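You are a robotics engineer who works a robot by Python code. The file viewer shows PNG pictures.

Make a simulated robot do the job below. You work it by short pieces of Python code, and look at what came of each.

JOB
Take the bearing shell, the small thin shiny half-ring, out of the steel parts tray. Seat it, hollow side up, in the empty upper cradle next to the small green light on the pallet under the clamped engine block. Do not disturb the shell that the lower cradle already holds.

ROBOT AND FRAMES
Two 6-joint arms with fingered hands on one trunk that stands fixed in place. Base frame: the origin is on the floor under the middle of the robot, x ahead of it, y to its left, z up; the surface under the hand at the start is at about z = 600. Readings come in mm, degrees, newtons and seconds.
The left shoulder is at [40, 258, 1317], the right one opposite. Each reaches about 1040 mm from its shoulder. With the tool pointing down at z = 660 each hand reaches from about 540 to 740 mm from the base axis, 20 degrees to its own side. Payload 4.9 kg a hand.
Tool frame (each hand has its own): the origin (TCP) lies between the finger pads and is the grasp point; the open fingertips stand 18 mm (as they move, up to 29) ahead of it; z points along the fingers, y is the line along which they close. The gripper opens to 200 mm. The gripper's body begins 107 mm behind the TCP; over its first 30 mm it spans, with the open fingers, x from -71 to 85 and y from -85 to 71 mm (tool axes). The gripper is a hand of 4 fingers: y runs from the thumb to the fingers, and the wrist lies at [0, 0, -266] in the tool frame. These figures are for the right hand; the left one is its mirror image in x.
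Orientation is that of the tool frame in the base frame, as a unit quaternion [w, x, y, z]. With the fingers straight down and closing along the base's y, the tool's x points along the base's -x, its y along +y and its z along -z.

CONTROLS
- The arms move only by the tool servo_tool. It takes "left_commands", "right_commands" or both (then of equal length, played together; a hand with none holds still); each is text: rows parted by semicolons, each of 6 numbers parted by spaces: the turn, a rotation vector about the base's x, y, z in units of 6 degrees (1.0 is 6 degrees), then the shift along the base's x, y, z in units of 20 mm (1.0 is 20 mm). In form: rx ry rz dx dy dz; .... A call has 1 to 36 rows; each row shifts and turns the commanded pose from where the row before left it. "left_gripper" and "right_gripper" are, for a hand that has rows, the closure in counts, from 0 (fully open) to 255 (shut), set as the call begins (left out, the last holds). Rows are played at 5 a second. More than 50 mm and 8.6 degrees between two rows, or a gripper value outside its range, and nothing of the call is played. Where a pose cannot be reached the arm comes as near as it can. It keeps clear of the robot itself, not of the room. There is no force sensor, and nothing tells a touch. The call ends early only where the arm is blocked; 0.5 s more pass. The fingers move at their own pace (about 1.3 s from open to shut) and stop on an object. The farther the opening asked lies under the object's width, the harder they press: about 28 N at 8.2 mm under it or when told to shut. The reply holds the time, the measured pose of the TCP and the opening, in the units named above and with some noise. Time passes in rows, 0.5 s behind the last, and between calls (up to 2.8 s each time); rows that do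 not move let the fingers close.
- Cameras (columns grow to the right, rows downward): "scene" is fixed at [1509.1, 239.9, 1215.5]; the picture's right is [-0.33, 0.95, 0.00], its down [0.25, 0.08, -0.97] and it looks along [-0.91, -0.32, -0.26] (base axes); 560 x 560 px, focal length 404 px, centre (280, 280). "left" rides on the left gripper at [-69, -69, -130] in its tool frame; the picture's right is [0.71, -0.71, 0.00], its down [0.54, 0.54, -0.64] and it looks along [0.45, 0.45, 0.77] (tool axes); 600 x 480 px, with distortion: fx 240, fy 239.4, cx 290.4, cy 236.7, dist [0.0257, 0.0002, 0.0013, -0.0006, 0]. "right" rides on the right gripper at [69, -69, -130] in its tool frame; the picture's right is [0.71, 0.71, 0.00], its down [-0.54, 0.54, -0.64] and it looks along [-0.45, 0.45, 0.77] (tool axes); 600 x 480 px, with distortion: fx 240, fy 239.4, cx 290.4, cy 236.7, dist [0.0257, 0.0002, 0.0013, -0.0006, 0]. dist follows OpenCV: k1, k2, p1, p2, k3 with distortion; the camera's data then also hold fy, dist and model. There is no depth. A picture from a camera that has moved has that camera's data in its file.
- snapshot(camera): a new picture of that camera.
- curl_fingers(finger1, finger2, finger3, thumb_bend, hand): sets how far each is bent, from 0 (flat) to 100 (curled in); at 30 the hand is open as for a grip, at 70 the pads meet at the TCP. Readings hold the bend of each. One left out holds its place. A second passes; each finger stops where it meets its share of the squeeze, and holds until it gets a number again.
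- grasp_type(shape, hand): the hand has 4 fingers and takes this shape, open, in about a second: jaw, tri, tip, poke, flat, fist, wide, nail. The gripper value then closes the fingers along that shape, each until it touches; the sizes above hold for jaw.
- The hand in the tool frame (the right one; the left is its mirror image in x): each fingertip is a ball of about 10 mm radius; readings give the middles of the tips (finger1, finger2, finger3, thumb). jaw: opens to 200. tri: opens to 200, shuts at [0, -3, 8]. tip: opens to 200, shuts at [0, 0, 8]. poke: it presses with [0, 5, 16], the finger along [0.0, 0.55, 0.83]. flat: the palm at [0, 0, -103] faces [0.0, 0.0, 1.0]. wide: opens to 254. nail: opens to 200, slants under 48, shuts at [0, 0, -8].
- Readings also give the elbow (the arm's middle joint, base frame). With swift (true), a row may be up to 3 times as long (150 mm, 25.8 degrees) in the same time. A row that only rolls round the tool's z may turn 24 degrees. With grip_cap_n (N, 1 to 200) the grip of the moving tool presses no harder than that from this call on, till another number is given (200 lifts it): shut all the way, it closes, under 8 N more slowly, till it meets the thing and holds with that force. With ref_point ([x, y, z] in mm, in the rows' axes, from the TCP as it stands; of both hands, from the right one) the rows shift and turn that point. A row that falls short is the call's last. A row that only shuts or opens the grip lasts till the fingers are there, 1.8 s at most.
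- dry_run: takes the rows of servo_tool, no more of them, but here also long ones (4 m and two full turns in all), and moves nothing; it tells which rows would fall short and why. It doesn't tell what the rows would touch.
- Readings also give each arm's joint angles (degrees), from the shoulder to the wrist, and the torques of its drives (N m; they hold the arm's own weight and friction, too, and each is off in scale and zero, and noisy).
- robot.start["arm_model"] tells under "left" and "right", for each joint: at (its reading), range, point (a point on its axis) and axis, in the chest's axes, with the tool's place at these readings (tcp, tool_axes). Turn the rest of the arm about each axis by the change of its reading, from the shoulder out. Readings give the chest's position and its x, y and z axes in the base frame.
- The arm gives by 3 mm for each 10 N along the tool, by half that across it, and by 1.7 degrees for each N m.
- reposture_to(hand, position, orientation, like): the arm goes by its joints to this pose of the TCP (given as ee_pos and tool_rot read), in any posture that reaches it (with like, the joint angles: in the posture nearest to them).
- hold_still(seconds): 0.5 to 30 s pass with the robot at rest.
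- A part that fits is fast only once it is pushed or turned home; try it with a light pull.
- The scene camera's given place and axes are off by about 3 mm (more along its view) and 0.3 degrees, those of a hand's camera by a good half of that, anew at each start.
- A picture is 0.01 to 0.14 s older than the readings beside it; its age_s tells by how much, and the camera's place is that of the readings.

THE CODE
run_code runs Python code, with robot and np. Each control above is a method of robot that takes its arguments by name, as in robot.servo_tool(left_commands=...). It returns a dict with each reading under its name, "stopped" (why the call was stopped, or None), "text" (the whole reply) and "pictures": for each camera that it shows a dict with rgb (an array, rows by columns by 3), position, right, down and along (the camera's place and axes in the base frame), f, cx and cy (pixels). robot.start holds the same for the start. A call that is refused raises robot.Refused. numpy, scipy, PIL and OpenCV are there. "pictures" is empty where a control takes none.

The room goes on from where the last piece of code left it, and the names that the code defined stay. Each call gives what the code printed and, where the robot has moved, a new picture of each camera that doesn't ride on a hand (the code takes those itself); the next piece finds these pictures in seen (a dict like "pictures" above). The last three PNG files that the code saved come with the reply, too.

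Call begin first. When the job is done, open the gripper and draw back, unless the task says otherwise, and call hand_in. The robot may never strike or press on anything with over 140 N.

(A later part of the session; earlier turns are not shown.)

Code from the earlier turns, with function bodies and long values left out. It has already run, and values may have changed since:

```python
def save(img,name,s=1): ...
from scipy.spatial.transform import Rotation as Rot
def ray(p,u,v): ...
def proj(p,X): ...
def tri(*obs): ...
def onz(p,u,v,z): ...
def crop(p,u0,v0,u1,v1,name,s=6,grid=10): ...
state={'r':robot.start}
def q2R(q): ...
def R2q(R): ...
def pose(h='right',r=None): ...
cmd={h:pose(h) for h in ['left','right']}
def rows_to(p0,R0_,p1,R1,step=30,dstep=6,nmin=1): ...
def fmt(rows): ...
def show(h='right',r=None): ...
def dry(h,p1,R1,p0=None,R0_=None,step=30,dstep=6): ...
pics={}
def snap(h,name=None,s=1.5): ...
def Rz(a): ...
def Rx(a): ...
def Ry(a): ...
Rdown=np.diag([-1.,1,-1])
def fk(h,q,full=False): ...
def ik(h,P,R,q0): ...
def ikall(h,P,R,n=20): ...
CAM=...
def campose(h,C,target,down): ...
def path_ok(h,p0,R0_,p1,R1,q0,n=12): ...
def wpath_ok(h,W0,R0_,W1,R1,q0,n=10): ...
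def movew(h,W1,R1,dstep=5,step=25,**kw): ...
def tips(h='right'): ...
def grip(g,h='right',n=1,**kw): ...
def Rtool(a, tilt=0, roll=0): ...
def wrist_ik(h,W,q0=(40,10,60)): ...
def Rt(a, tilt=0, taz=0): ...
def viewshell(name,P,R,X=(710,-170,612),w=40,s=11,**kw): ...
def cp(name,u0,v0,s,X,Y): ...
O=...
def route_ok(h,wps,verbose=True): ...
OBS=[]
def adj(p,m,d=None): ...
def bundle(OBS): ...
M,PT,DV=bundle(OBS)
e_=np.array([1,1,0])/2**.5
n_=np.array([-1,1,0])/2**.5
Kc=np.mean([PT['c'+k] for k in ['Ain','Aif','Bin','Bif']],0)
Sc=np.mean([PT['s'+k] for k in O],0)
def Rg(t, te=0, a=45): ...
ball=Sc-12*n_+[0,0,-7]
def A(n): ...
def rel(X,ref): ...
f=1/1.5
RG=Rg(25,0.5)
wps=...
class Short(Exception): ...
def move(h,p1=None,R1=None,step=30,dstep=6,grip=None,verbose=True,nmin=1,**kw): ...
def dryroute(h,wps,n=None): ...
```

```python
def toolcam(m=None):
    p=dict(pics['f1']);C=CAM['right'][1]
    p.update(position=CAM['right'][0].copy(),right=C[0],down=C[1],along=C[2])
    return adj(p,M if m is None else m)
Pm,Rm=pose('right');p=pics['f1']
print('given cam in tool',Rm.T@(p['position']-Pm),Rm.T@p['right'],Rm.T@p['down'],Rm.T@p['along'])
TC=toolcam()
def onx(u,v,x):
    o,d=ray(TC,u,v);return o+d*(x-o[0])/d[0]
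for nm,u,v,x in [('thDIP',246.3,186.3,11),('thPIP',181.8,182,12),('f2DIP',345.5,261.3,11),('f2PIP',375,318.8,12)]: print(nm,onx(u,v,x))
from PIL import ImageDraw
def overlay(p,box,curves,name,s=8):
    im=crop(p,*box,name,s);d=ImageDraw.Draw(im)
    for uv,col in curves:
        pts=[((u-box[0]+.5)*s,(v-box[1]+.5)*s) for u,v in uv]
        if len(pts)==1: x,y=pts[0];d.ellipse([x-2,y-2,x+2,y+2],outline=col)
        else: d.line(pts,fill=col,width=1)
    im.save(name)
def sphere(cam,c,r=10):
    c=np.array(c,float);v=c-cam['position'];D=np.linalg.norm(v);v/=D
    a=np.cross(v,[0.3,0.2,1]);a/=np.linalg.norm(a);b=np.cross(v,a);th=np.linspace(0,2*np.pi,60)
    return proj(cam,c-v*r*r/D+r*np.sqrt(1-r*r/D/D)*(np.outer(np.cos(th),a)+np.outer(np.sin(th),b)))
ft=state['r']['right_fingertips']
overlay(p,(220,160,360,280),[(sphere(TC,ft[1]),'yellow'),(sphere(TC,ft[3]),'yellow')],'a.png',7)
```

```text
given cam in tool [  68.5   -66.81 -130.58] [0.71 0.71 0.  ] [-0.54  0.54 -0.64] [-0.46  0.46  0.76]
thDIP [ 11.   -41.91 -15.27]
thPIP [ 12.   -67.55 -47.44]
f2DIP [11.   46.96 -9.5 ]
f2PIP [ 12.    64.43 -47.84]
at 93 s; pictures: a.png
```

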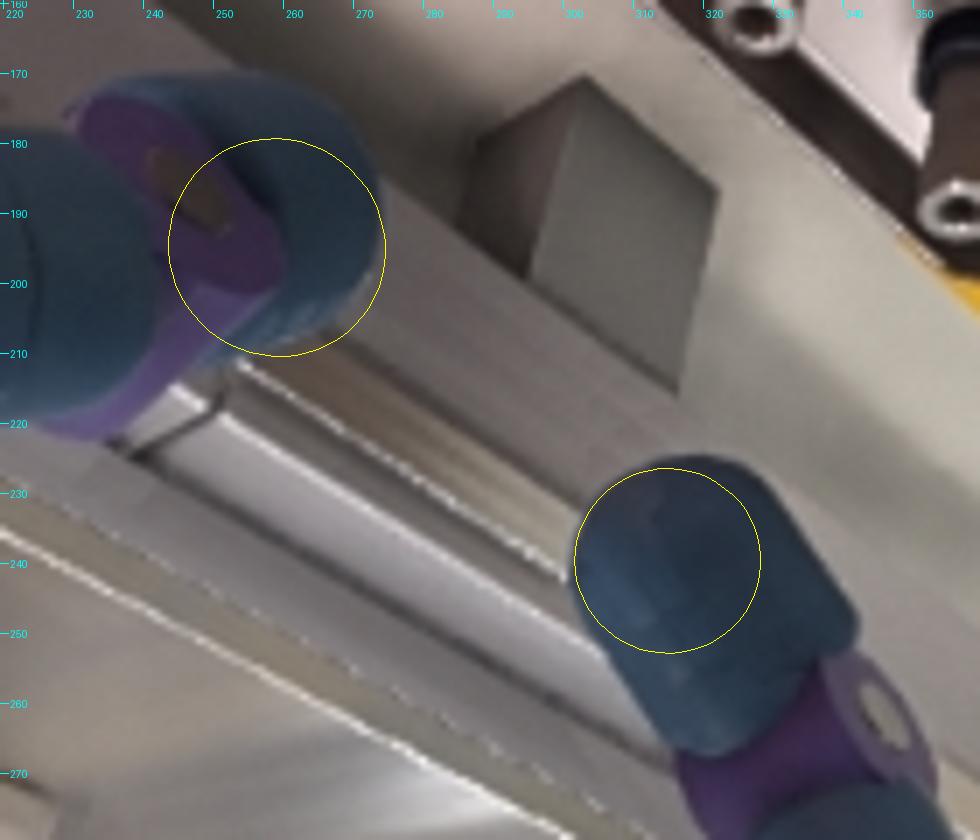

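```python
def settle(t=0.5):
    r=robot.hold_still(seconds=t);state['r']=r;return r
settle();show()
p=snap('right');Pm,Rm=pose('right');print('given cam in tool',Rm.T@(p['position']-Pm))
cmd['right']=pose('right')
RG=Rg(22,1)
PG=ball-8*RG[:,2];print(PG)
move('right',(712,-235,760),RG,step=20)
move('right',PG+[0,-10,50],RG,step=15)
settle();show();tips()
p=snap('right','g1');Pm,Rm=pose('right');print('given cam in tool',Rm.T@(p['position']-Pm))
def shellcurves(C,ex,nx,zx,Ro=17.9,Ri=16,w=16.5):
    th=np.linspace(0,np.pi,30);out=[]
    for s in (-1,1):
        for r in (Ro,Ri): out.append(C+s*w/2*ex+r*(np.outer(np.cos(th),nx)-np.outer(np.sin(th),zx)))
    for s in (-1,1):
        out.append(np.array([C+a*w/2*ex+s*r*nx for a,r in [(-1,Ro),(1,Ro),(1,Ri),(-1,Ri),(-1,Ro)]]))
    return out
Z=np.array([0,0,1.])
u,v=proj(A('g1'),Sc)[0].astype(int)
overlay(p,(u-45,v-45,u+45,v+45),[(proj(A('g1'),c),'lime') for c in shellcurves(Sc,e_,n_,Z)],'a.png',10)
```

```text
right t 93.9 pos [ 714.1 -224.2  860.6] x [-0.62  0.67 -0.41] y [0.7  0.71 0.09] z [ 0.35 -0.23 -0.91] gap 36.0 stopped None
   joints [26.9, -12.0, 0.0, 81.4, 8.5, -106.6, -10.4] elbow [235.8, -182.6, 1004.9] tq [25.38, -3.95, -0.13, 13.69, -0.41, 0.22, -0.04]
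given cam in tool [  68.5   -66.81 -130.58]
[ 717.67 -178.54  620.57]
right t 95.6 pos [ 710.7 -235.7  758.2] x [-0.65  0.66 -0.38] y [0.71 0.71 0.01] z [ 0.28 -0.26 -0.92] gap 36.0 stopped None
   joints [27.5, -9.5, 0.0, 66.8, 3.8, -95.0, -11.5] elbow [239.3, -196.9, 1007.1] tq [25.59, -3.83, -0.45, 14.23, -0.43, 0.05, -0.08]
   err [-1.3 -0.7 -1.8] [-0.41 -0.13 -0.03]
right t 97.4 pos [ 716.9 -188.7  670.7] x [-0.65  0.66 -0.38] y [0.71 0.7  0.01] z [ 0.28 -0.26 -0.92] gap 36.0 stopped None
   joints [32.8, -11.8, 0.0, 44.9, -7.4, -77.3, -8.4] elbow [267.7, -181.1, 1027.6] tq [26.82, -4.9, -0.01, 13.29, -0.41, 0.08, -0.12]
   err [-0.77 -0.16  0.13] [-0.4  -0.16 -0.18]
right t 98.0 pos [ 716.7 -188.8  670.7] x [-0.65  0.66 -0.38] y [0.71 0.71 0.01] z [ 0.28 -0.26 -0.93] gap 36.0 stopped None
   joints [32.7, -11.8, 0.0, 45.1, -7.3, -77.3, -8.5] elbow [266.2, -183.5, 1028.5] tq [26.79, -4.23, -0.17, 13.27, -0.48, 0.08, -0.05]
tip gap 36.0 bend [0.0, 63.0, 0.0, 63.0] tips [[144.1, -0.1, -11.6], [0.2, 28.2, 7.9], [-145.1, 0.4, -11.6], [0.0, -26.6, 7.8]]
given cam in tool [  68.47  -67.01 -129.62]
at 98 s; pictures: scene, g1.png, a.png
```

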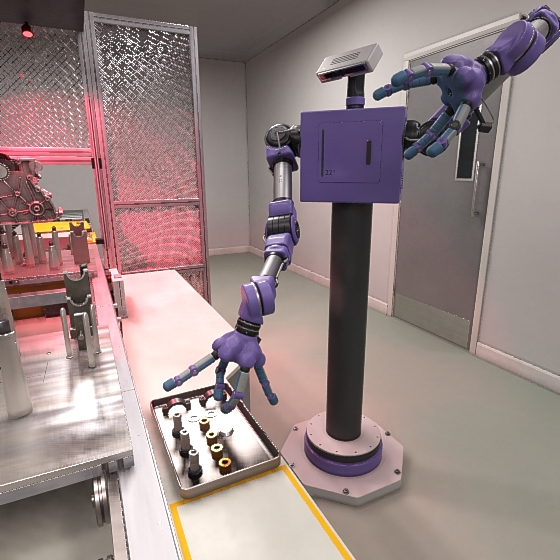

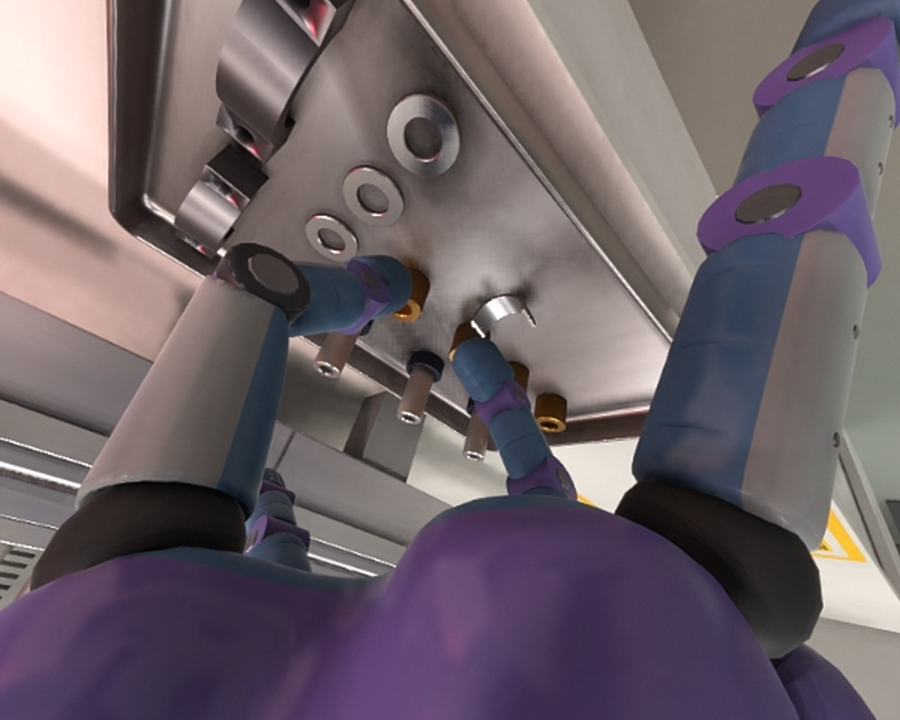

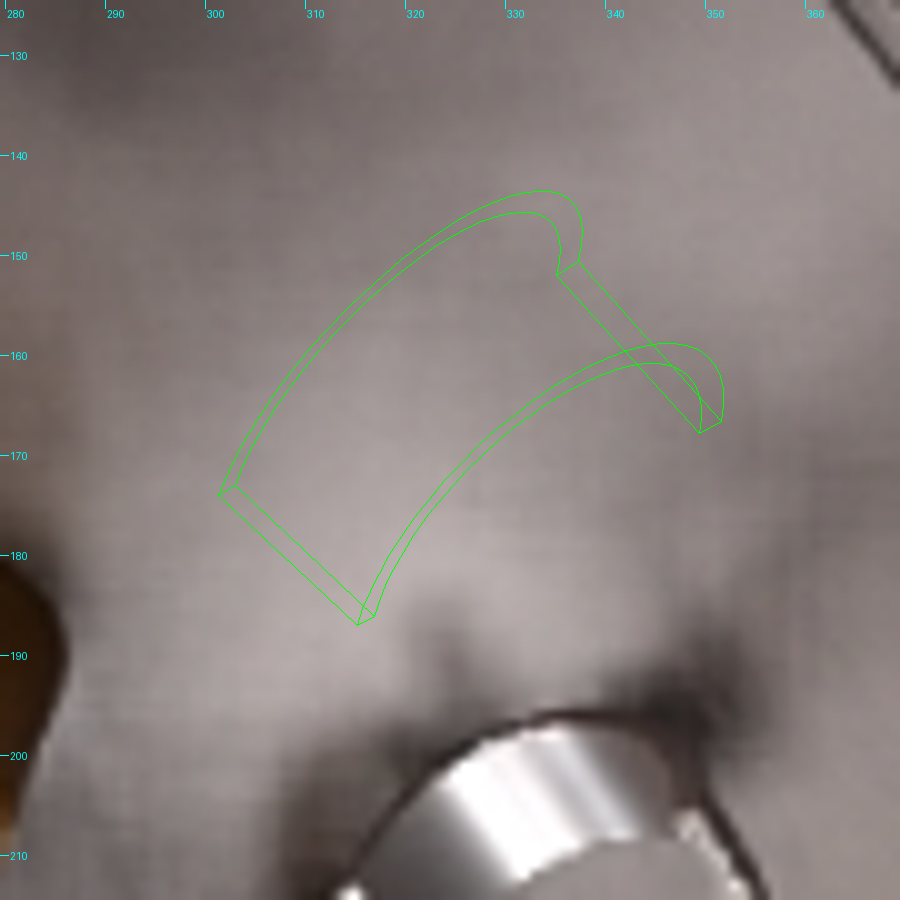

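```python
def world(e,n,z,ref=None):
    ref=Sc if ref is None else ref
    X=ref+e*e_+n*n_;X[2]=z;return X
marks=[world(-58.13,8.46,603.89),world(-56.69,-35.1,603.57),world(-9.53,-132.68,656.08),world(65.9,-129.88,657.2),world(-4.42,-66.49,623.68)]
for n,fn in [('g1','a.png'),('f1','b.png'),('k0','c.png')]:
    c=A(n);cur=[(proj(c,x),'lime') for x in shellcurves(Sc,e_,n_,Z)]+[(proj(c,m),'red') for m in marks]
    u,v=proj(c,world(-10,-40,610))[0].astype(int)
    overlay(pics[n],(u-110,max(0,v-110),u+110,v+110),cur,fn,4)
```

```text
at 98 s; pictures: a.png, b.png, c.png
```

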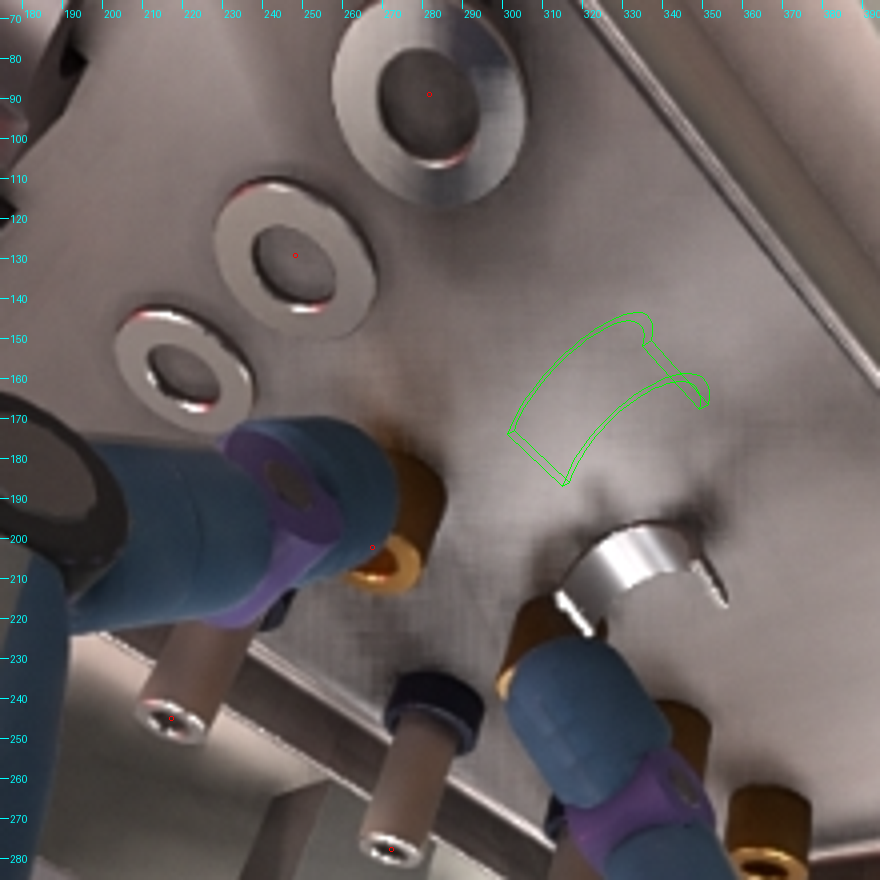

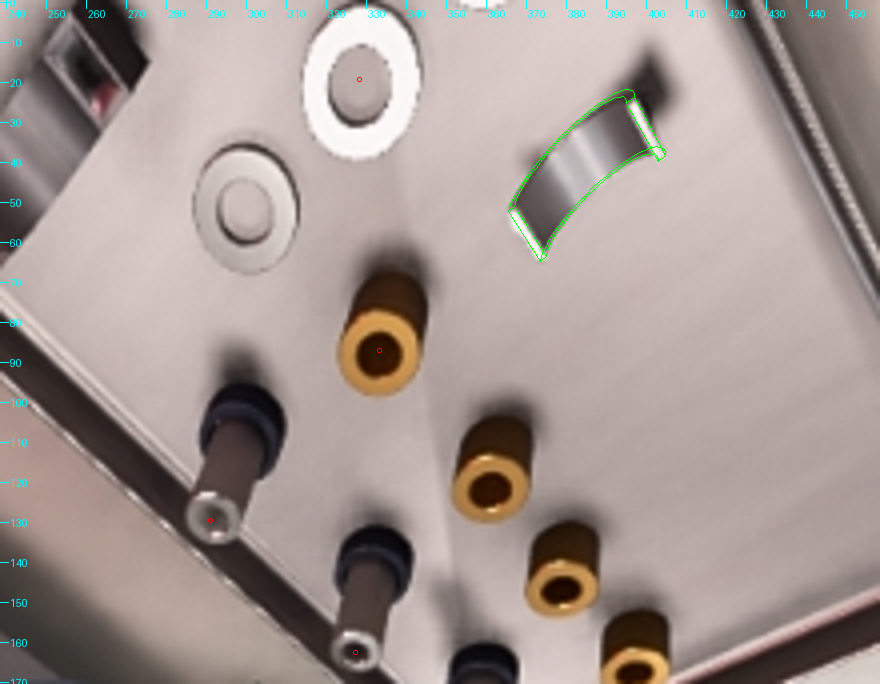

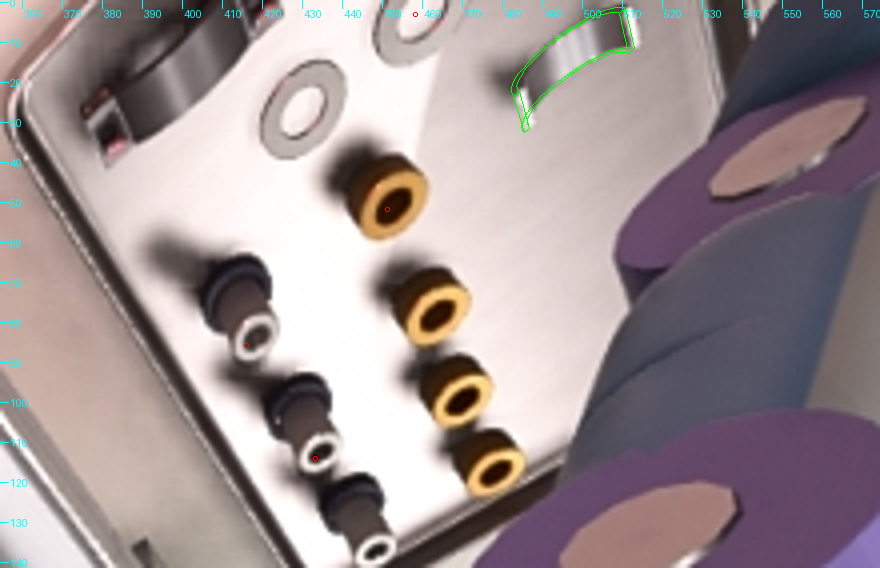

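```python
settle(1.5)
p=snap('right');pics['g2']=p
crop(p,295,175,375,245,'g2c.png',11)
print(onz(A('g2'),349,207,620),onz(A('g2'),356,216,620),onz(A('g2'),314,214,620),onz(A('g2'),322,224,620))
S1=np.mean([onz(A('g2'),349,207,620),onz(A('g2'),356,216,620),onz(A('g2'),314,214,620),onz(A('g2'),322,224,620)],0);print(S1,rel(S1,Sc))
viewshell('g3',[725,-175,715],Rt(70,14,-10),X=S1,grip=100)
viewshell('g4',[725,-160,715],Rt(125,12,0),X=S1)
```

```text
[ 747.3  -148.72  620.  ] [ 757.49 -140.92  620.  ] [ 764.84 -178.61  620.  ] [ 778.01 -170.06  620.  ]
[ 761.91 -159.58  620.  ] [ 44.56 -26.88 620.  ]
right t 100.9 pos [ 723.6 -175.   716.4] x [-0.91  0.34 -0.25] y [0.34 0.94 0.04] z [ 0.25 -0.05 -0.97] gap 121.4 stopped None
   joints [32.3, -8.7, 0.0, 55.0, 14.3, -87.6, -38.9] elbow [263.6, -199.5, 1021.9] tq [27.8, -3.08, -0.24, 13.39, -0.15, 0.22, 0.04]
   err [-1.4  0.   1.4] [-0.31 -0.43  0.  ]
g3 303 180
right t 103.9 pos [ 724.5 -159.1  715.2] x [-0.8  -0.57 -0.18] y [-0.56  0.82 -0.12] z [ 0.22  0.01 -0.98] gap 121.4 stopped None
   joints [34.2, -8.7, 0.0, 52.0, 17.7, -88.3, -93.4] elbow [277.5, -201.4, 1031.3] tq [28.85, -3.28, -0.15, 13.54, -0.1, 0.33, -0.06]
   err [-0.5  0.9  0.2] [ 0.31 -0.43 -0.07]
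g4 275 163
at 104 s; pictures: scene, g2c.png, g3c.png, g4c.png
```

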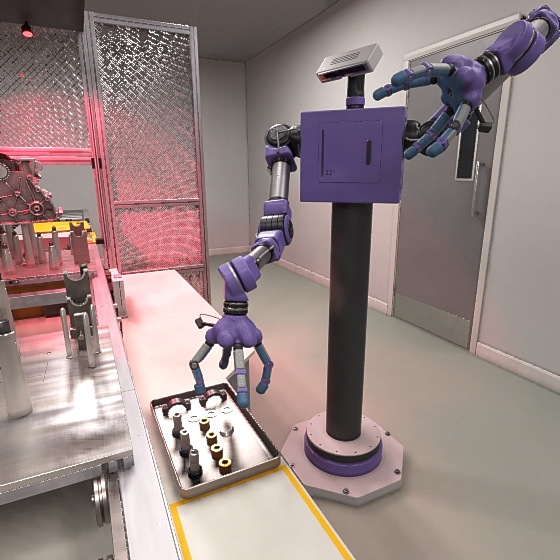

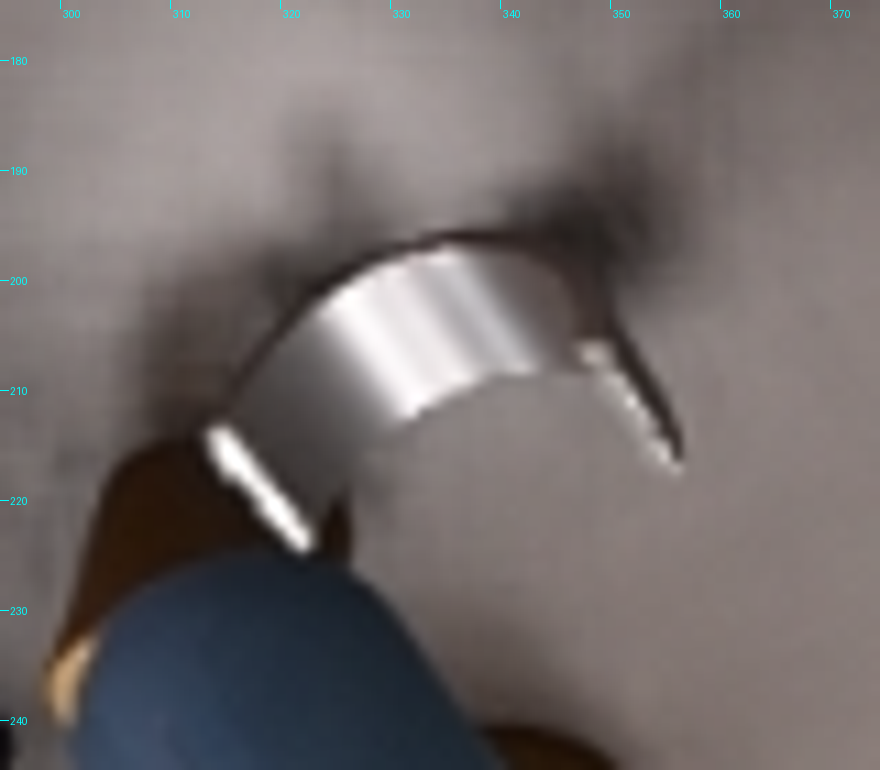

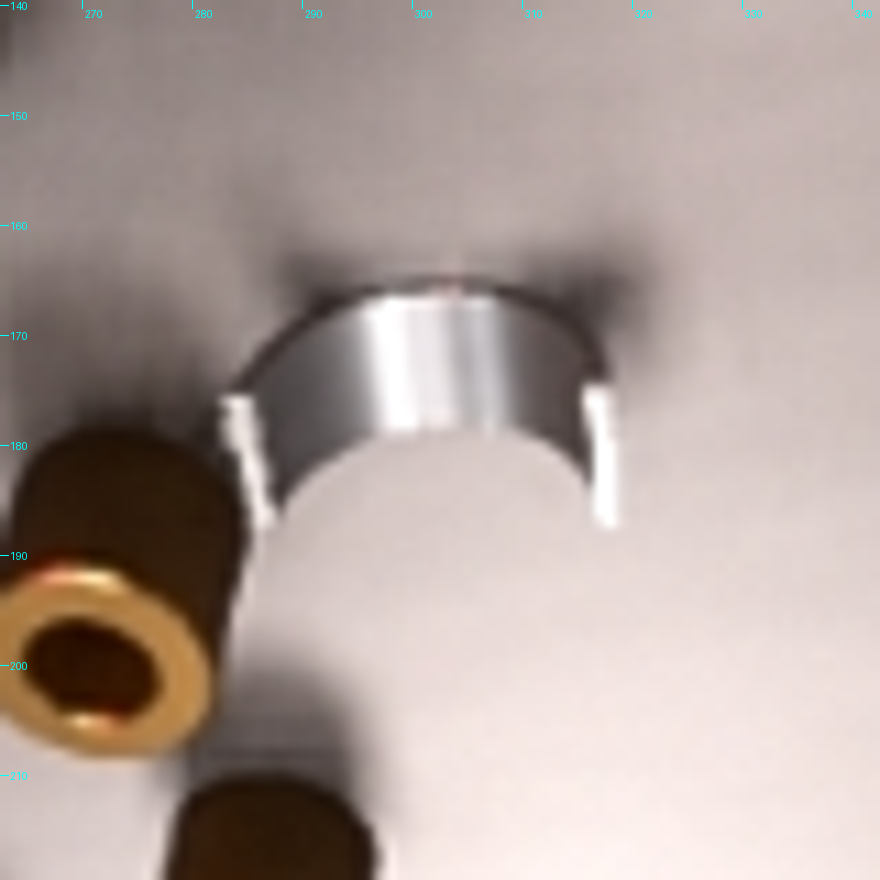

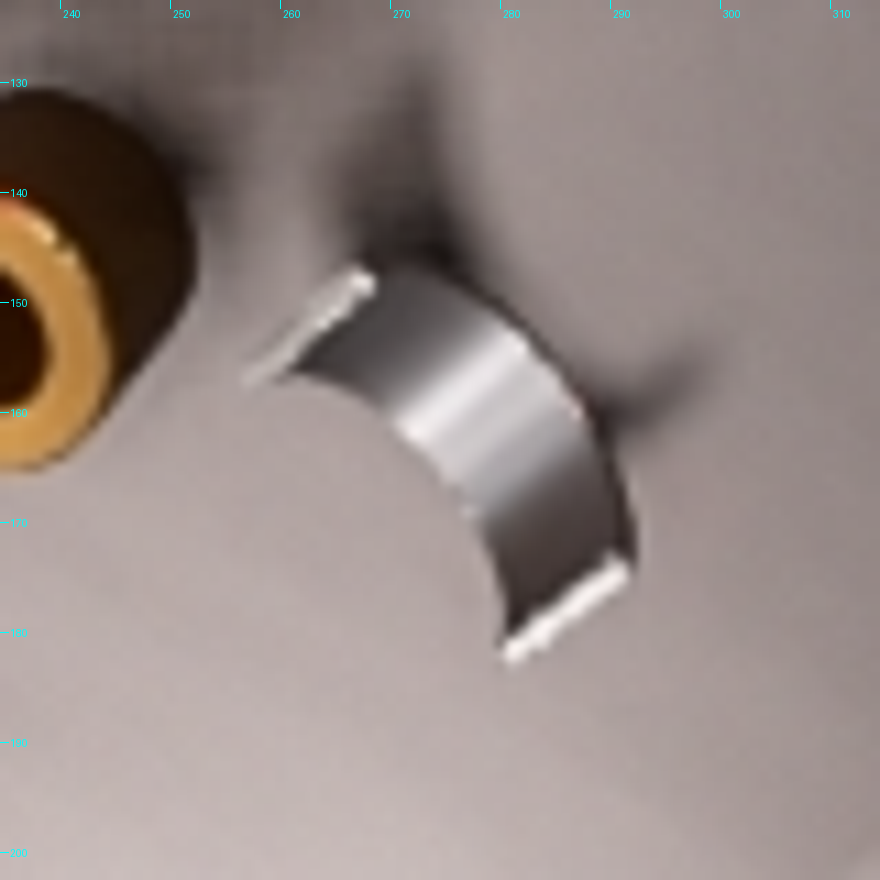

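```python
ann2={'g2':((295,175,11),dict(An=(592,346),Af=(677,468),Bn=(215,427),Bf=(307,551))),
'g3':((263,140,11),dict(An=(596,385),Af=(606,528),Bn=(236,395),Bf=(264,529))),
'g4':((235,123,11),dict(An=(626,564),Af=(505,660),Bn=(369,275),Bf=(246,380)))}
OBS2=list(OBS)
for n,((u0,v0,s),d) in ann2.items():
    for k,(X,Y) in d.items(): OBS2.append((n,'t'+k,u0+X/s-.5,v0+Y/s-.5))
M,PT,DV=bundle(OBS2)
T={k:PT['t'+k] for k in O}
def shellpose(S):
    c=sum(S.values())/4;ax=(S['Af']+S['Bf']-S['An']-S['Bn'])/2;di=(S['An']+S['Af']-S['Bn']-S['Bf'])/2
    print(c,'w',np.linalg.norm(ax),'head',np.degrees(np.arctan2(ax[1],ax[0])),'dz',ax[2],'d',np.linalg.norm(di),'head',np.degrees(np.arctan2(di[1],di[0]))-90,'dz',di[2])
    return c
S1=shellpose(T);shellpose({k:PT['s'+k] for k in O})
Kc=np.mean([PT['c'+k] for k in ['Ain','Aif','Bin','Bif']],0);print('cradle centre',Kc)
save(pics['g3']['rgb'],'a.png',1.5);save(pics['g4']['rgb'],'b.png',1.5)
```

```text
mount [ 1.21 -1.34 -0.68  0.2   0.13  0.11] sd [0.77 1.54 1.53 0.19 0.18 0.2 ] rms 0.5981195455125325
g2 [ 0.03 -0.12  0.02 -0.02 -0.01 -0.03]
g3 [-0.09  0.22  0.    0.06  0.02  0.06]
g4 [ 0.06 -0.1  -0.03 -0.03 -0.02 -0.02]
k1 [-0.07  0.06 -0.19  0.03  0.09  0.01]
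k2 [-0.02  0.1  -0.03  0.04 -0.    0.02]
k3 [ 0.03 -0.3   0.28 -0.16 -0.01  0.02]
k4 [ 0.06  0.12 -0.04  0.04 -0.03 -0.03]
s1 [ 0.08 -0.16  0.1  -0.05 -0.06 -0.03]
s2 [-0.11  0.12 -0.12  0.06  0.06  0.01]
s3 [ 0.05  0.06  0.02  0.02 -0.02  0.  ]
s4 [-0.03 -0.03 -0.   -0.01  0.01 -0.  ]
[ 761.56 -159.99  619.04] w 16.6475721092181 head 32.32620021805282 dz -0.32163260378433733 d 34.19677129060118 head 31.549946372753922 dz -0.44245901932970355
[ 711.79 -172.13  617.73] w 16.639259758553173 head 45.180345974901115 dz 0.13651839034827162 d 34.190895638279564 head 44.17948013808143 dz 0.20108862800026372
cradle centre [ 726.46 -594.61  970.92]
at 104 s; pictures: a.png, b.png
```

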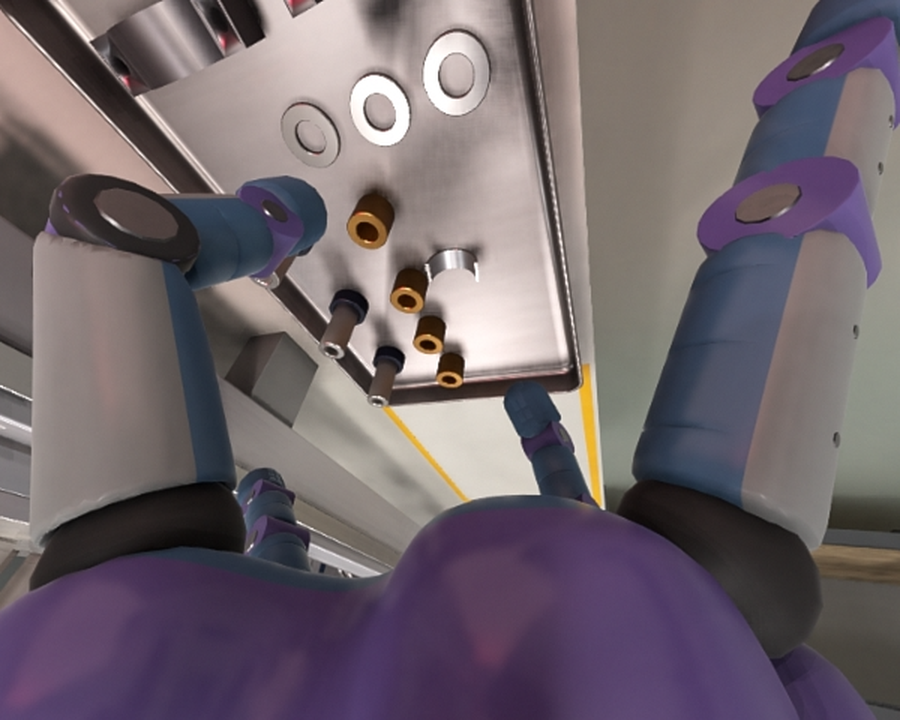

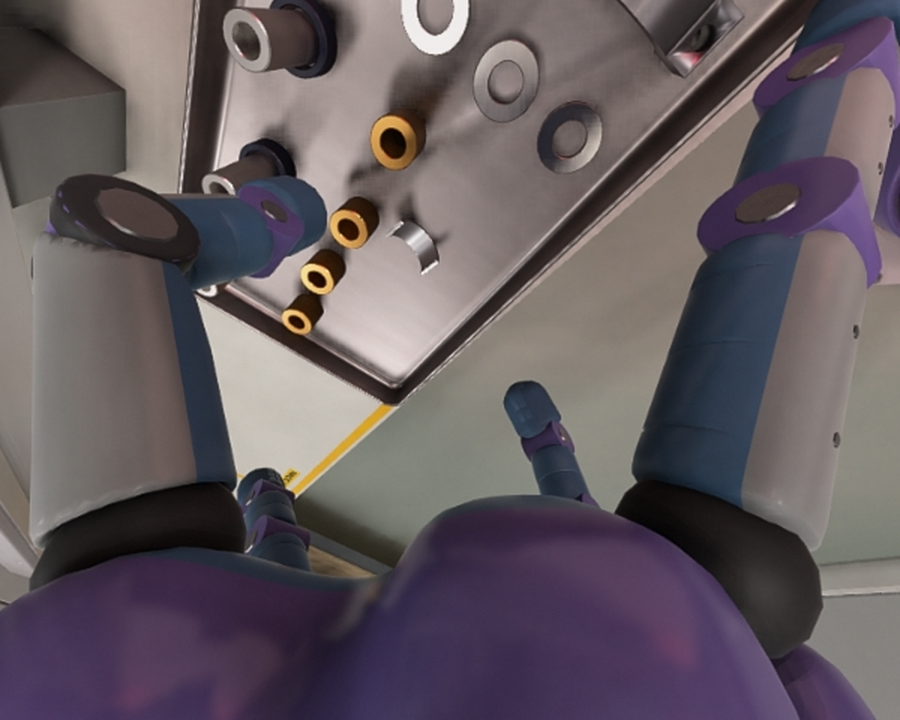

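```python
def dirs(a): return np.array([np.cos(np.radians(a)),np.sin(np.radians(a)),0]),np.array([-np.sin(np.radians(a)),np.cos(np.radians(a)),0])
e1,n1=dirs(32)
OB={}
for nm,obs in dict(brass1=[('s1',380,307),('s2',423,330),('s3',342,236),('s4',409,149),('g3',368,233),('g4',394,142)],
  brass2=[('s1',433,342),('s2',496,326),('s3',343,308),('s4',318,186),('g3',405,299),('g4',349,228)],
  brass3=[('s1',468,368),('s2',556,326),('s3',341,352),('s4',251,207),('g3',428,342),('g4',317,278)],
  bolt1=[('s1',324,367),('s2',420,409),('s3',213,227),('g4',245,38)],bolt2=[('s1',393,401),('s2',503,401),('s3',244,324),('s4',203,62),('g3',333,350)],bolt3=[('s1',447,429),('s2',586,395),('s3',262,388),('g3',378,401)],
  washer1=[('s1',391,186),('s2',340,238),('s3',472,166),('s4',526,237),('g3',456,73),('g4',570,138)],washer2=[('s1',354,228),('s2',353,288),('s3',401,153),('s4',510,170),('g3',380,110),('g4',506,81)]).items():
    X,e=tri(*[(A(n),u*f-.17,v*f-.17) for n,u,v in obs]);OB[nm]=X;print(nm,X,'tray frame',rel(X,Sc),'shell frame',np.array([(X-S1)@e1,(X-S1)@n1]),max(e))
ball=S1-12*n1+[0,0,-7]
for t in [10,20,30,40]:
    for te in range(0,40,2):
        R=Rg(t,te,32);q,e=ik('right',ball-8*R[:,2],R,[45,-7,0,25,8,-63,-18])
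        if e<.1 and q[3]>15: print(t,te,q);break
```

```text
brass1 [ 756.29 -222.56  621.84] tray frame [ -3.95 -67.44 621.84] shell frame [-37.63 -50.27] 2.1
brass2 [ 800.16 -179.23  621.7 ] tray frame [ 57.71 -67.82 621.7 ] shell frame [ 22.53 -36.78] 1.6
brass3 [ 839.23 -144.49  621.5 ] tray frame [109.89 -70.88 621.5 ] shell frame [ 74.07 -28.02] 1.0
bolt1 [ 799.58 -273.37  653.84] tray frame [  -9.27 -133.98  653.84] shell frame [ -27.84 -116.3 ] 1.2
bolt2 [ 851.33 -217.51  654.87] tray frame [  66.82 -131.08  654.87] shell frame [ 45.64 -96.36] 1.3
bolt3 [ 906.21 -163.25  654.73] tray frame [ 144.   -131.51  654.73] shell frame [120.94 -79.42] 1.1
washer1 [ 664.26 -207.52  601.55] tray frame [-58.39   8.27 601.55] shell frame [-107.7    11.25] 0.7
washer2 [ 696.56 -237.58  601.04] tray frame [-56.8  -35.82 601.04] shell frame [-96.24 -31.36] 0.6
10 22 [ 42.85  -5.66   0.    20.77   8.   -46.27 -12.44]
20 20 [ 41.77  -9.17   0.    20.58 -14.19 -44.79   4.67]
30 22 [ 41.09 -11.86   0.    17.14 -38.99 -41.38  25.6 ]
40 36 [ 36.16 -12.99   0.    16.23 -78.22 -35.37  65.71]
at 104 s; pictures: none, as the robot has not moved
```

```python
move('right',[690,-200,790],Rt(30,14,-10),step=20,grip=0)
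r=robot.grasp_type(shape='poke',hand='right');state['r']=r;settle();tips()
snap('right','h1')
r=robot.grasp_type(shape='jaw',hand='right');state['r']=r;settle();tips()
def curl(**k):
    r=robot.curl_fingers(hand='right',**k);state['r']=r;tips();return r
for b in [10,20,30,40,50,60,70,80,90,100]:
    curl(finger1=b,finger2=35,finger3=0,thumb_bend=0)
snap('right','h2')
```

```text
right t 108.0 pos [ 688.6 -199.5  790. ] x [-0.48  0.86 -0.16] y [0.85 0.5  0.19] z [ 0.24 -0.05 -0.97] gap 199.0 stopped None
   joints [25.6, -8.2, 0.0, 76.2, 23.1, -106.7, 5.8] elbow [229.1, -204.3, 996.8] tq [25.83, -2.28, -0.12, 13.57, -0.09, 0.14, 0.04]
   err [-1.4  0.5  0. ] [-0.33 -0.26 -0.3 ]
poke gap 0.3 bend [75.0, 75.0, 75.0, 80.0] tips [[34.8, -0.5, -37.5], [0.3, 34.3, -39.9], [-34.0, -0.1, -38.7], [0.7, -0.3, 8.7]]
jaw gap 199.2 bend [30.0, 30.0, 30.0, 30.0] tips [[110.7, -1.0, 8.1], [0.4, 108.9, 7.5], [-110.4, -0.8, 8.3], [0.4, -109.5, 8.6]]
fingers gap 162.2 bend [23.0, 31.0, 22.0, 7.0] tips [[120.3, 0.2, 3.3], [0.7, 108.6, 6.7], [-123.0, 0.0, 1.5], [0.4, -130.3, -2.6]]
fingers gap 174.4 bend [20.0, 33.0, 14.0, 0.0] tips [[125.6, -0.3, -0.1], [0.2, 103.3, 7.6], [-132.9, 0.4, -4.9], [0.0, -142.2, -13.1]]
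fingers gap 167.7 bend [29.0, 35.0, 7.0, 0.0] tips [[112.5, 1.4, 7.3], [0.3, 97.7, 7.9], [-139.4, -0.3, -9.9], [0.0, -143.4, -13.0]]
fingers gap 162.6 bend [32.0, 35.0, 7.0, 0.0] tips [[105.2, -0.1, 9.5], [-0.9, 96.0, 7.6], [-139.4, -0.3, -9.9], [0.5, -141.9, -13.0]]
fingers gap 154.1 bend [38.0, 35.0, 7.0, 0.0] tips [[89.2, -0.6, 12.6], [-0.9, 96.0, 7.6], [-139.4, -0.3, -9.9], [0.5, -141.9, -13.0]]
fingers gap 145.9 bend [44.0, 35.0, 7.0, 0.0] tips [[71.6, 0.3, 12.1], [-0.9, 96.0, 7.6], [-139.4, -0.3, -9.9], [0.5, -141.9, -13.0]]
fingers gap 142.9 bend [47.0, 35.0, 7.0, 0.0] tips [[63.5, 0.3, 15.6], [-0.9, 96.0, 7.6], [-139.4, -0.3, -9.9], [0.5, -141.9, -13.0]]
fingers gap 137.3 bend [53.0, 35.0, 7.0, 0.0] tips [[49.4, 0.1, 14.5], [-0.9, 96.0, 7.6], [-139.4, -0.3, -9.9], [0.5, -141.9, -13.0]]
fingers gap 132.4 bend [60.0, 35.0, 7.0, 0.0] tips [[31.8, -0.1, 11.2], [-0.9, 96.0, 7.6], [-139.4, -0.3, -9.9], [0.5, -141.9, -13.0]]
fingers gap 128.6 bend [70.0, 35.0, 7.0, 0.0] tips [[14.6, -0.3, 3.7], [-0.9, 96.0, 7.6], [-139.4, -0.3, -9.9], [0.5, -141.9, -13.0]]
at 125 s; pictures: scene, h1.png, h2.png
```

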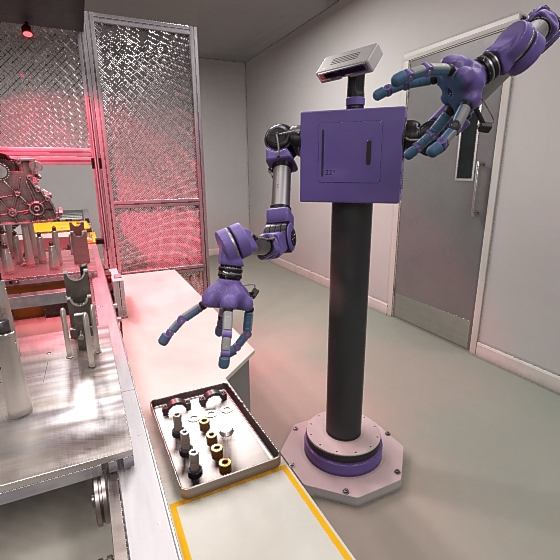

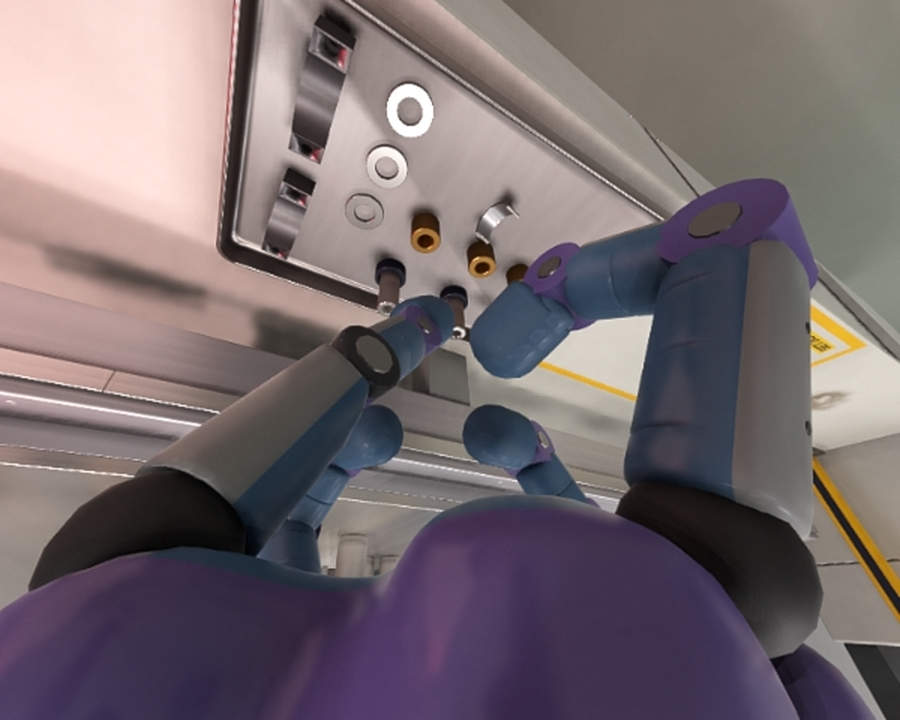

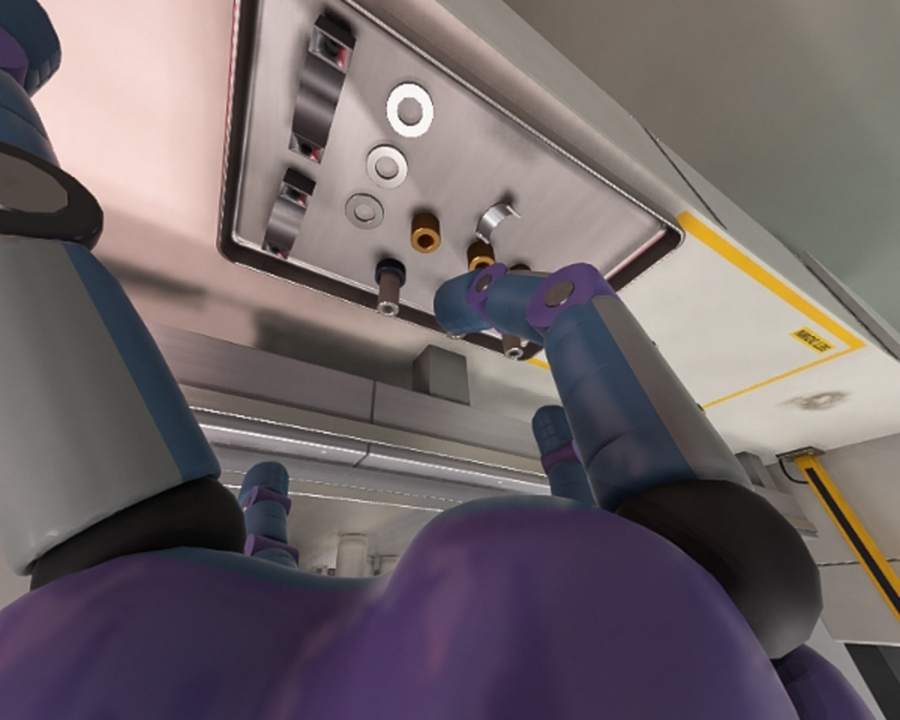

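```python
grip(0,grip_cap_n=20)
r=robot.grasp_type(shape='tip',hand='right');state['r']=r;settle();tips()
grip(244);settle();tips()
th=np.array(state['r']['right_fingertips'][3]);print(th)
th=np.array([0,-14,8.])
Cb=S1+[0,0,-6]
for t,te in [(20,22),(20,24),(18,26),(20,28)]:
    R=Rg(t,te,32);P=Cb-R@th
    q,e=ik('right',P,R,[45,-7,0,25,8,-63,-18])
    R2=Rg(t,te,42);P2=np.array([706,-170,Cb[2]])-R2@th
    print(t,te,q,round(e,2),dryroute('right',[(P+[-15,-10,80],R),(P+[0,0,25],R),(P-[0,0,3],R),(P2,R2)],8)[:200])
    print('   tips',[np.round(rel(P+R@np.array(x),Sc)) for x in state['r']['right_fingertips']])
```

```text
jaw gap 194.1 bend [32.0, 30.0, 30.0, 32.0] tips [[105.1, -0.3, 10.3], [0.4, 110.9, 8.0], [-110.2, -0.2, 6.8], [-0.3, -111.3, 8.2]]
tip gap 199.5 bend [0.0, 30.0, 0.0, 30.0] tips [[145.8, 0.1, -12.6], [0.4, 110.9, 8.0], [-145.9, -0.2, -13.9], [-0.6, -109.7, 8.1]]
tip gap 11.4 bend [0.0, 73.0, 10.0, 67.0] tips [[140.2, -0.1, -7.7], [-0.2, 4.3, 2.6], [-139.6, 0.1, -8.4], [0.1, -9.7, 4.0]]
tip gap 9.6 bend [11.0, 71.0, 12.0, 68.0] tips [[135.8, -0.3, -4.8], [-0.1, 9.0, 4.9], [-136.1, -0.4, -5.2], [-0.1, -11.9, 7.6]]
[ -0.1 -11.9   7.6]
20 22 [ 40.58 -10.2    0.    22.93 -14.91 -44.29   5.4 ] 0.0 every row is in reach
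   tips [array([ 99.,  96., 586.]), array([ 64., -31., 624.]), array([   7., -145.,  673.]), array([ 46., -27., 614.])]
20 24 [ 37.49 -10.02   0.    27.84 -13.56 -43.88   3.77] 0.0 every row is in reach
   tips [array([100.,  96., 587.]), array([ 64., -30., 625.]), array([   5., -145.,  672.]), array([ 46., -27., 614.])]
18 26 [ 35.37  -9.15   0.    31.6   -7.84 -43.5   -1.11] 0.0 every row is in reach
   tips [array([ 99.,  97., 592.]), array([ 63., -30., 626.]), array([   4., -146.,  668.]), array([ 46., -27., 614.])]
20 28 [ 33.08  -9.59   0.    34.25 -11.7  -41.37   1.14] 0.0 right hand would fall short: row 8 (row 8: the arm would meet the robot's body; short by 8.0 mm and 2.0 degrees; another posture of the arm reaches the last pose)
   tips [array([101.,  95., 589.]), array([ 63., -30., 626.]), array([   1., -144.,  671.]), array([ 46., -27., 614.])]
at 131 s; pictures: scene
```

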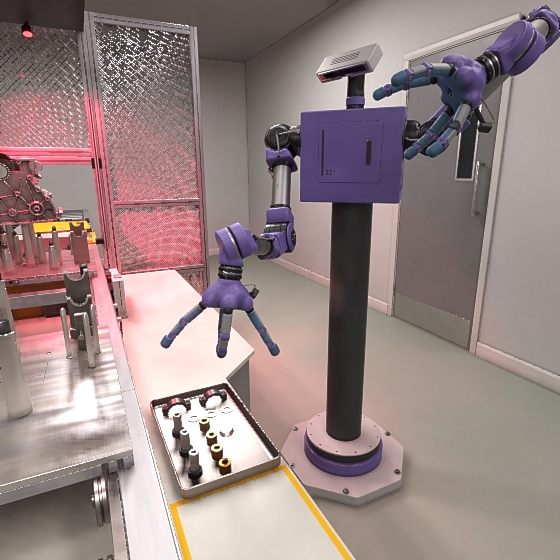

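```python
grip(225);settle(1);grip(234,grip_cap_n=8);settle(1.5);tips()
th=np.array(state['r']['right_fingertips'][3])
RD=Rg(23,23,32);PD=Cb-RD@th
R2=Rg(23,20,42);P2=np.array([706,-170,Cb[2]])-R2@th
t=dryroute('right',[(PD+[-15,-25,80],RD),(PD+[0,0,25],RD),(PD-[0,0,3],RD),(P2,R2)],8);print(t)
print('   tips',[np.round(rel(PD+RD@np.array(x),Sc)) for x in state['r']['right_fingertips']])
if 'every' in t:
    move('right',PD+[-15,-25,80],RD,step=15,dstep=4)
    move('right',PD+[0,0,25],RD,step=10)
    settle();show();tips()
    p=snap('right','d1')
    c=A('d1');Pm,Rm=pose('right');ft=state['r']['right_fingertips']
    print('thumb rel',[(Pm+Rm@ft[3]-S1)@x for x in (e1,n1,Z)])
    u,v=proj(c,S1)[0].astype(int)
    overlay(p,(u-60,v-50,u+50,v+60),[(proj(c,x),'lime') for x in shellcurves(S1,e1,n1,Z)]+[(sphere(c,Pm+Rm@ft[i]),'yellow') for i in (1,3)],'a.png',9)
```

```text
tip gap 24.4 bend [0.0, 66.0, 0.0, 65.0] tips [[146.0, -0.6, -12.0], [0.3, 20.9, 7.9], [-146.5, 0.2, -13.7], [-0.2, -22.7, 8.4]]
tip gap 16.6 bend [0.0, 67.0, 0.0, 67.0] tips [[137.8, 0.0, -6.5], [-0.3, 18.0, 7.9], [-146.5, 0.2, -13.7], [0.4, -18.6, 8.4]]
tip gap 16.6 bend [0.0, 67.0, 0.0, 67.0] tips [[138.7, -0.1, -7.1], [-0.3, 18.0, 7.9], [-146.5, 0.2, -13.7], [0.4, -18.6, 8.4]]
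right hand would fall short: row 32 (row 32: the arm would meet the robot's body; short by 4.0 mm and 1.0 degrees; no clear posture reaches the last pose from here; it does with the tool turned by [13.0, -2.0, 8.0] degrees about the base axes)
   tips [array([106.,  96., 584.]), array([ 76., -35., 628.]), array([   3., -147.,  692.]), array([ 44., -27., 613.])]
at 135 s; pictures: scene
```

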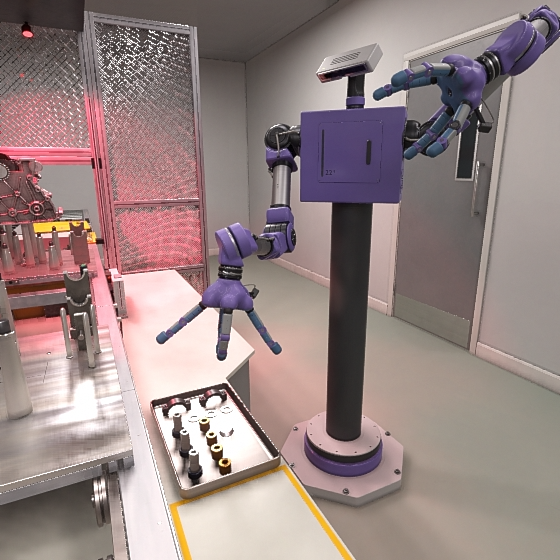

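```python
RD=Rg(20,23,32);PD=Cb-RD@th
R2=Rg(20,16,42);P2=np.array([706,-170,Cb[2]])-R2@th
t=dryroute('right',[(PD+[-15,-25,80],RD),(PD+[0,0,25],RD),(PD-[0,0,3],RD),(P2-[0,0,3],R2),(P2+[0,0,30],R2)],7);print(t)
for P_,R_ in [(PD,RD),(P2,R2)]: print('   tips',[np.round(rel(P_+R_@np.array(x),Sc)) for x in state['r']['right_fingertips']])
def look(name,S=None,ex=None,nx=None,fn='a.png'):
    S=S1 if S is None else S;ex=e1 if ex is None else ex;nx=n1 if nx is None else nx
    p=snap('right');pics[name]=p
    c=A(name);Pm,Rm=pose('right');ft=state['r']['right_fingertips']
    for i in (3,1): print('tip',i,'rel',np.array([(Pm+Rm@ft[i]-S)@x for x in (ex,nx,Z)]))
    u,v=proj(c,S)[0].astype(int)
    overlay(p,(u-60,v-50,u+50,v+60),[(proj(c,x),'lime') for x in shellcurves(S,ex,nx,Z)]+[(sphere(c,Pm+Rm@ft[i]),'yellow') for i in (1,3)],fn,9)
if 'every' in t:
    move('right',PD+[-15,-25,80],RD,step=15,dstep=4)
    move('right',PD+[0,0,25],RD,step=10)
    settle();show();tips()
    look('d1')
```

```text
every row is in reach
   tips [array([104.,  98., 590.]), array([ 76., -35., 628.]), array([   4., -152.,  686.]), array([ 44., -27., 613.])]
   tips [array([ 32., 139., 587.]), array([ 33.,   3., 624.]), array([ -11., -125.,  686.]), array([ -2.,   5., 613.])]
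right t 137.5 pos [ 754.7 -174.8  707.7] x [-0.38  0.87 -0.32] y [0.78 0.49 0.39] z [ 0.49 -0.1  -0.86] gap 16.6 stopped None
   joints [26.5, -10.5, 0.0, 58.2, -1.7, -66.2, -0.5] elbow [233.9, -189.3, 1000.4] tq [24.84, -4.68, -0.37, 13.89, -0.39, 0.5, 0.01]
   err [-2.4   0.66  0.  ] [-0.29 -0.09 -0.24]
right t 139.4 pos [ 771.  -149.8  650.7] x [-0.38  0.87 -0.32] y [0.78 0.49 0.39] z [ 0.49 -0.1  -0.86] gap 16.6 stopped None
   joints [35.1, -10.9, 0.0, 35.9, -11.0, -51.4, 3.5] elbow [276.9, -185.2, 1036.2] tq [28.45, -4.22, -0.15, 12.73, -0.26, 0.46, -0.11]
   err [-1.1   0.66 -2.  ] [-0.29 -0.09 -0.24]
right t 139.9 pos [ 771.3 -149.9  650.8] x [-0.38  0.87 -0.32] y [0.78 0.49 0.39] z [ 0.49 -0.1  -0.86] gap 16.6 stopped None
   joints [35.2, -10.9, 0.0, 35.8, -10.9, -51.4, 3.5] elbow [279.0, -184.1, 1034.7] tq [27.97, -4.31, -0.3, 13.28, -0.3, 0.44, -0.02]
tip gap 16.6 bend [0.0, 67.0, 0.0, 67.0] tips [[143.6, 0.4, -11.2], [-0.3, 18.0, 7.9], [-146.5, 0.2, -13.7], [0.4, -18.6, 8.4]]
tip 3 rel [-0.41  0.91 17.13]
tip 1 rel [33.01  0.3  32.04]
at 140 s; pictures: scene, a.png
```

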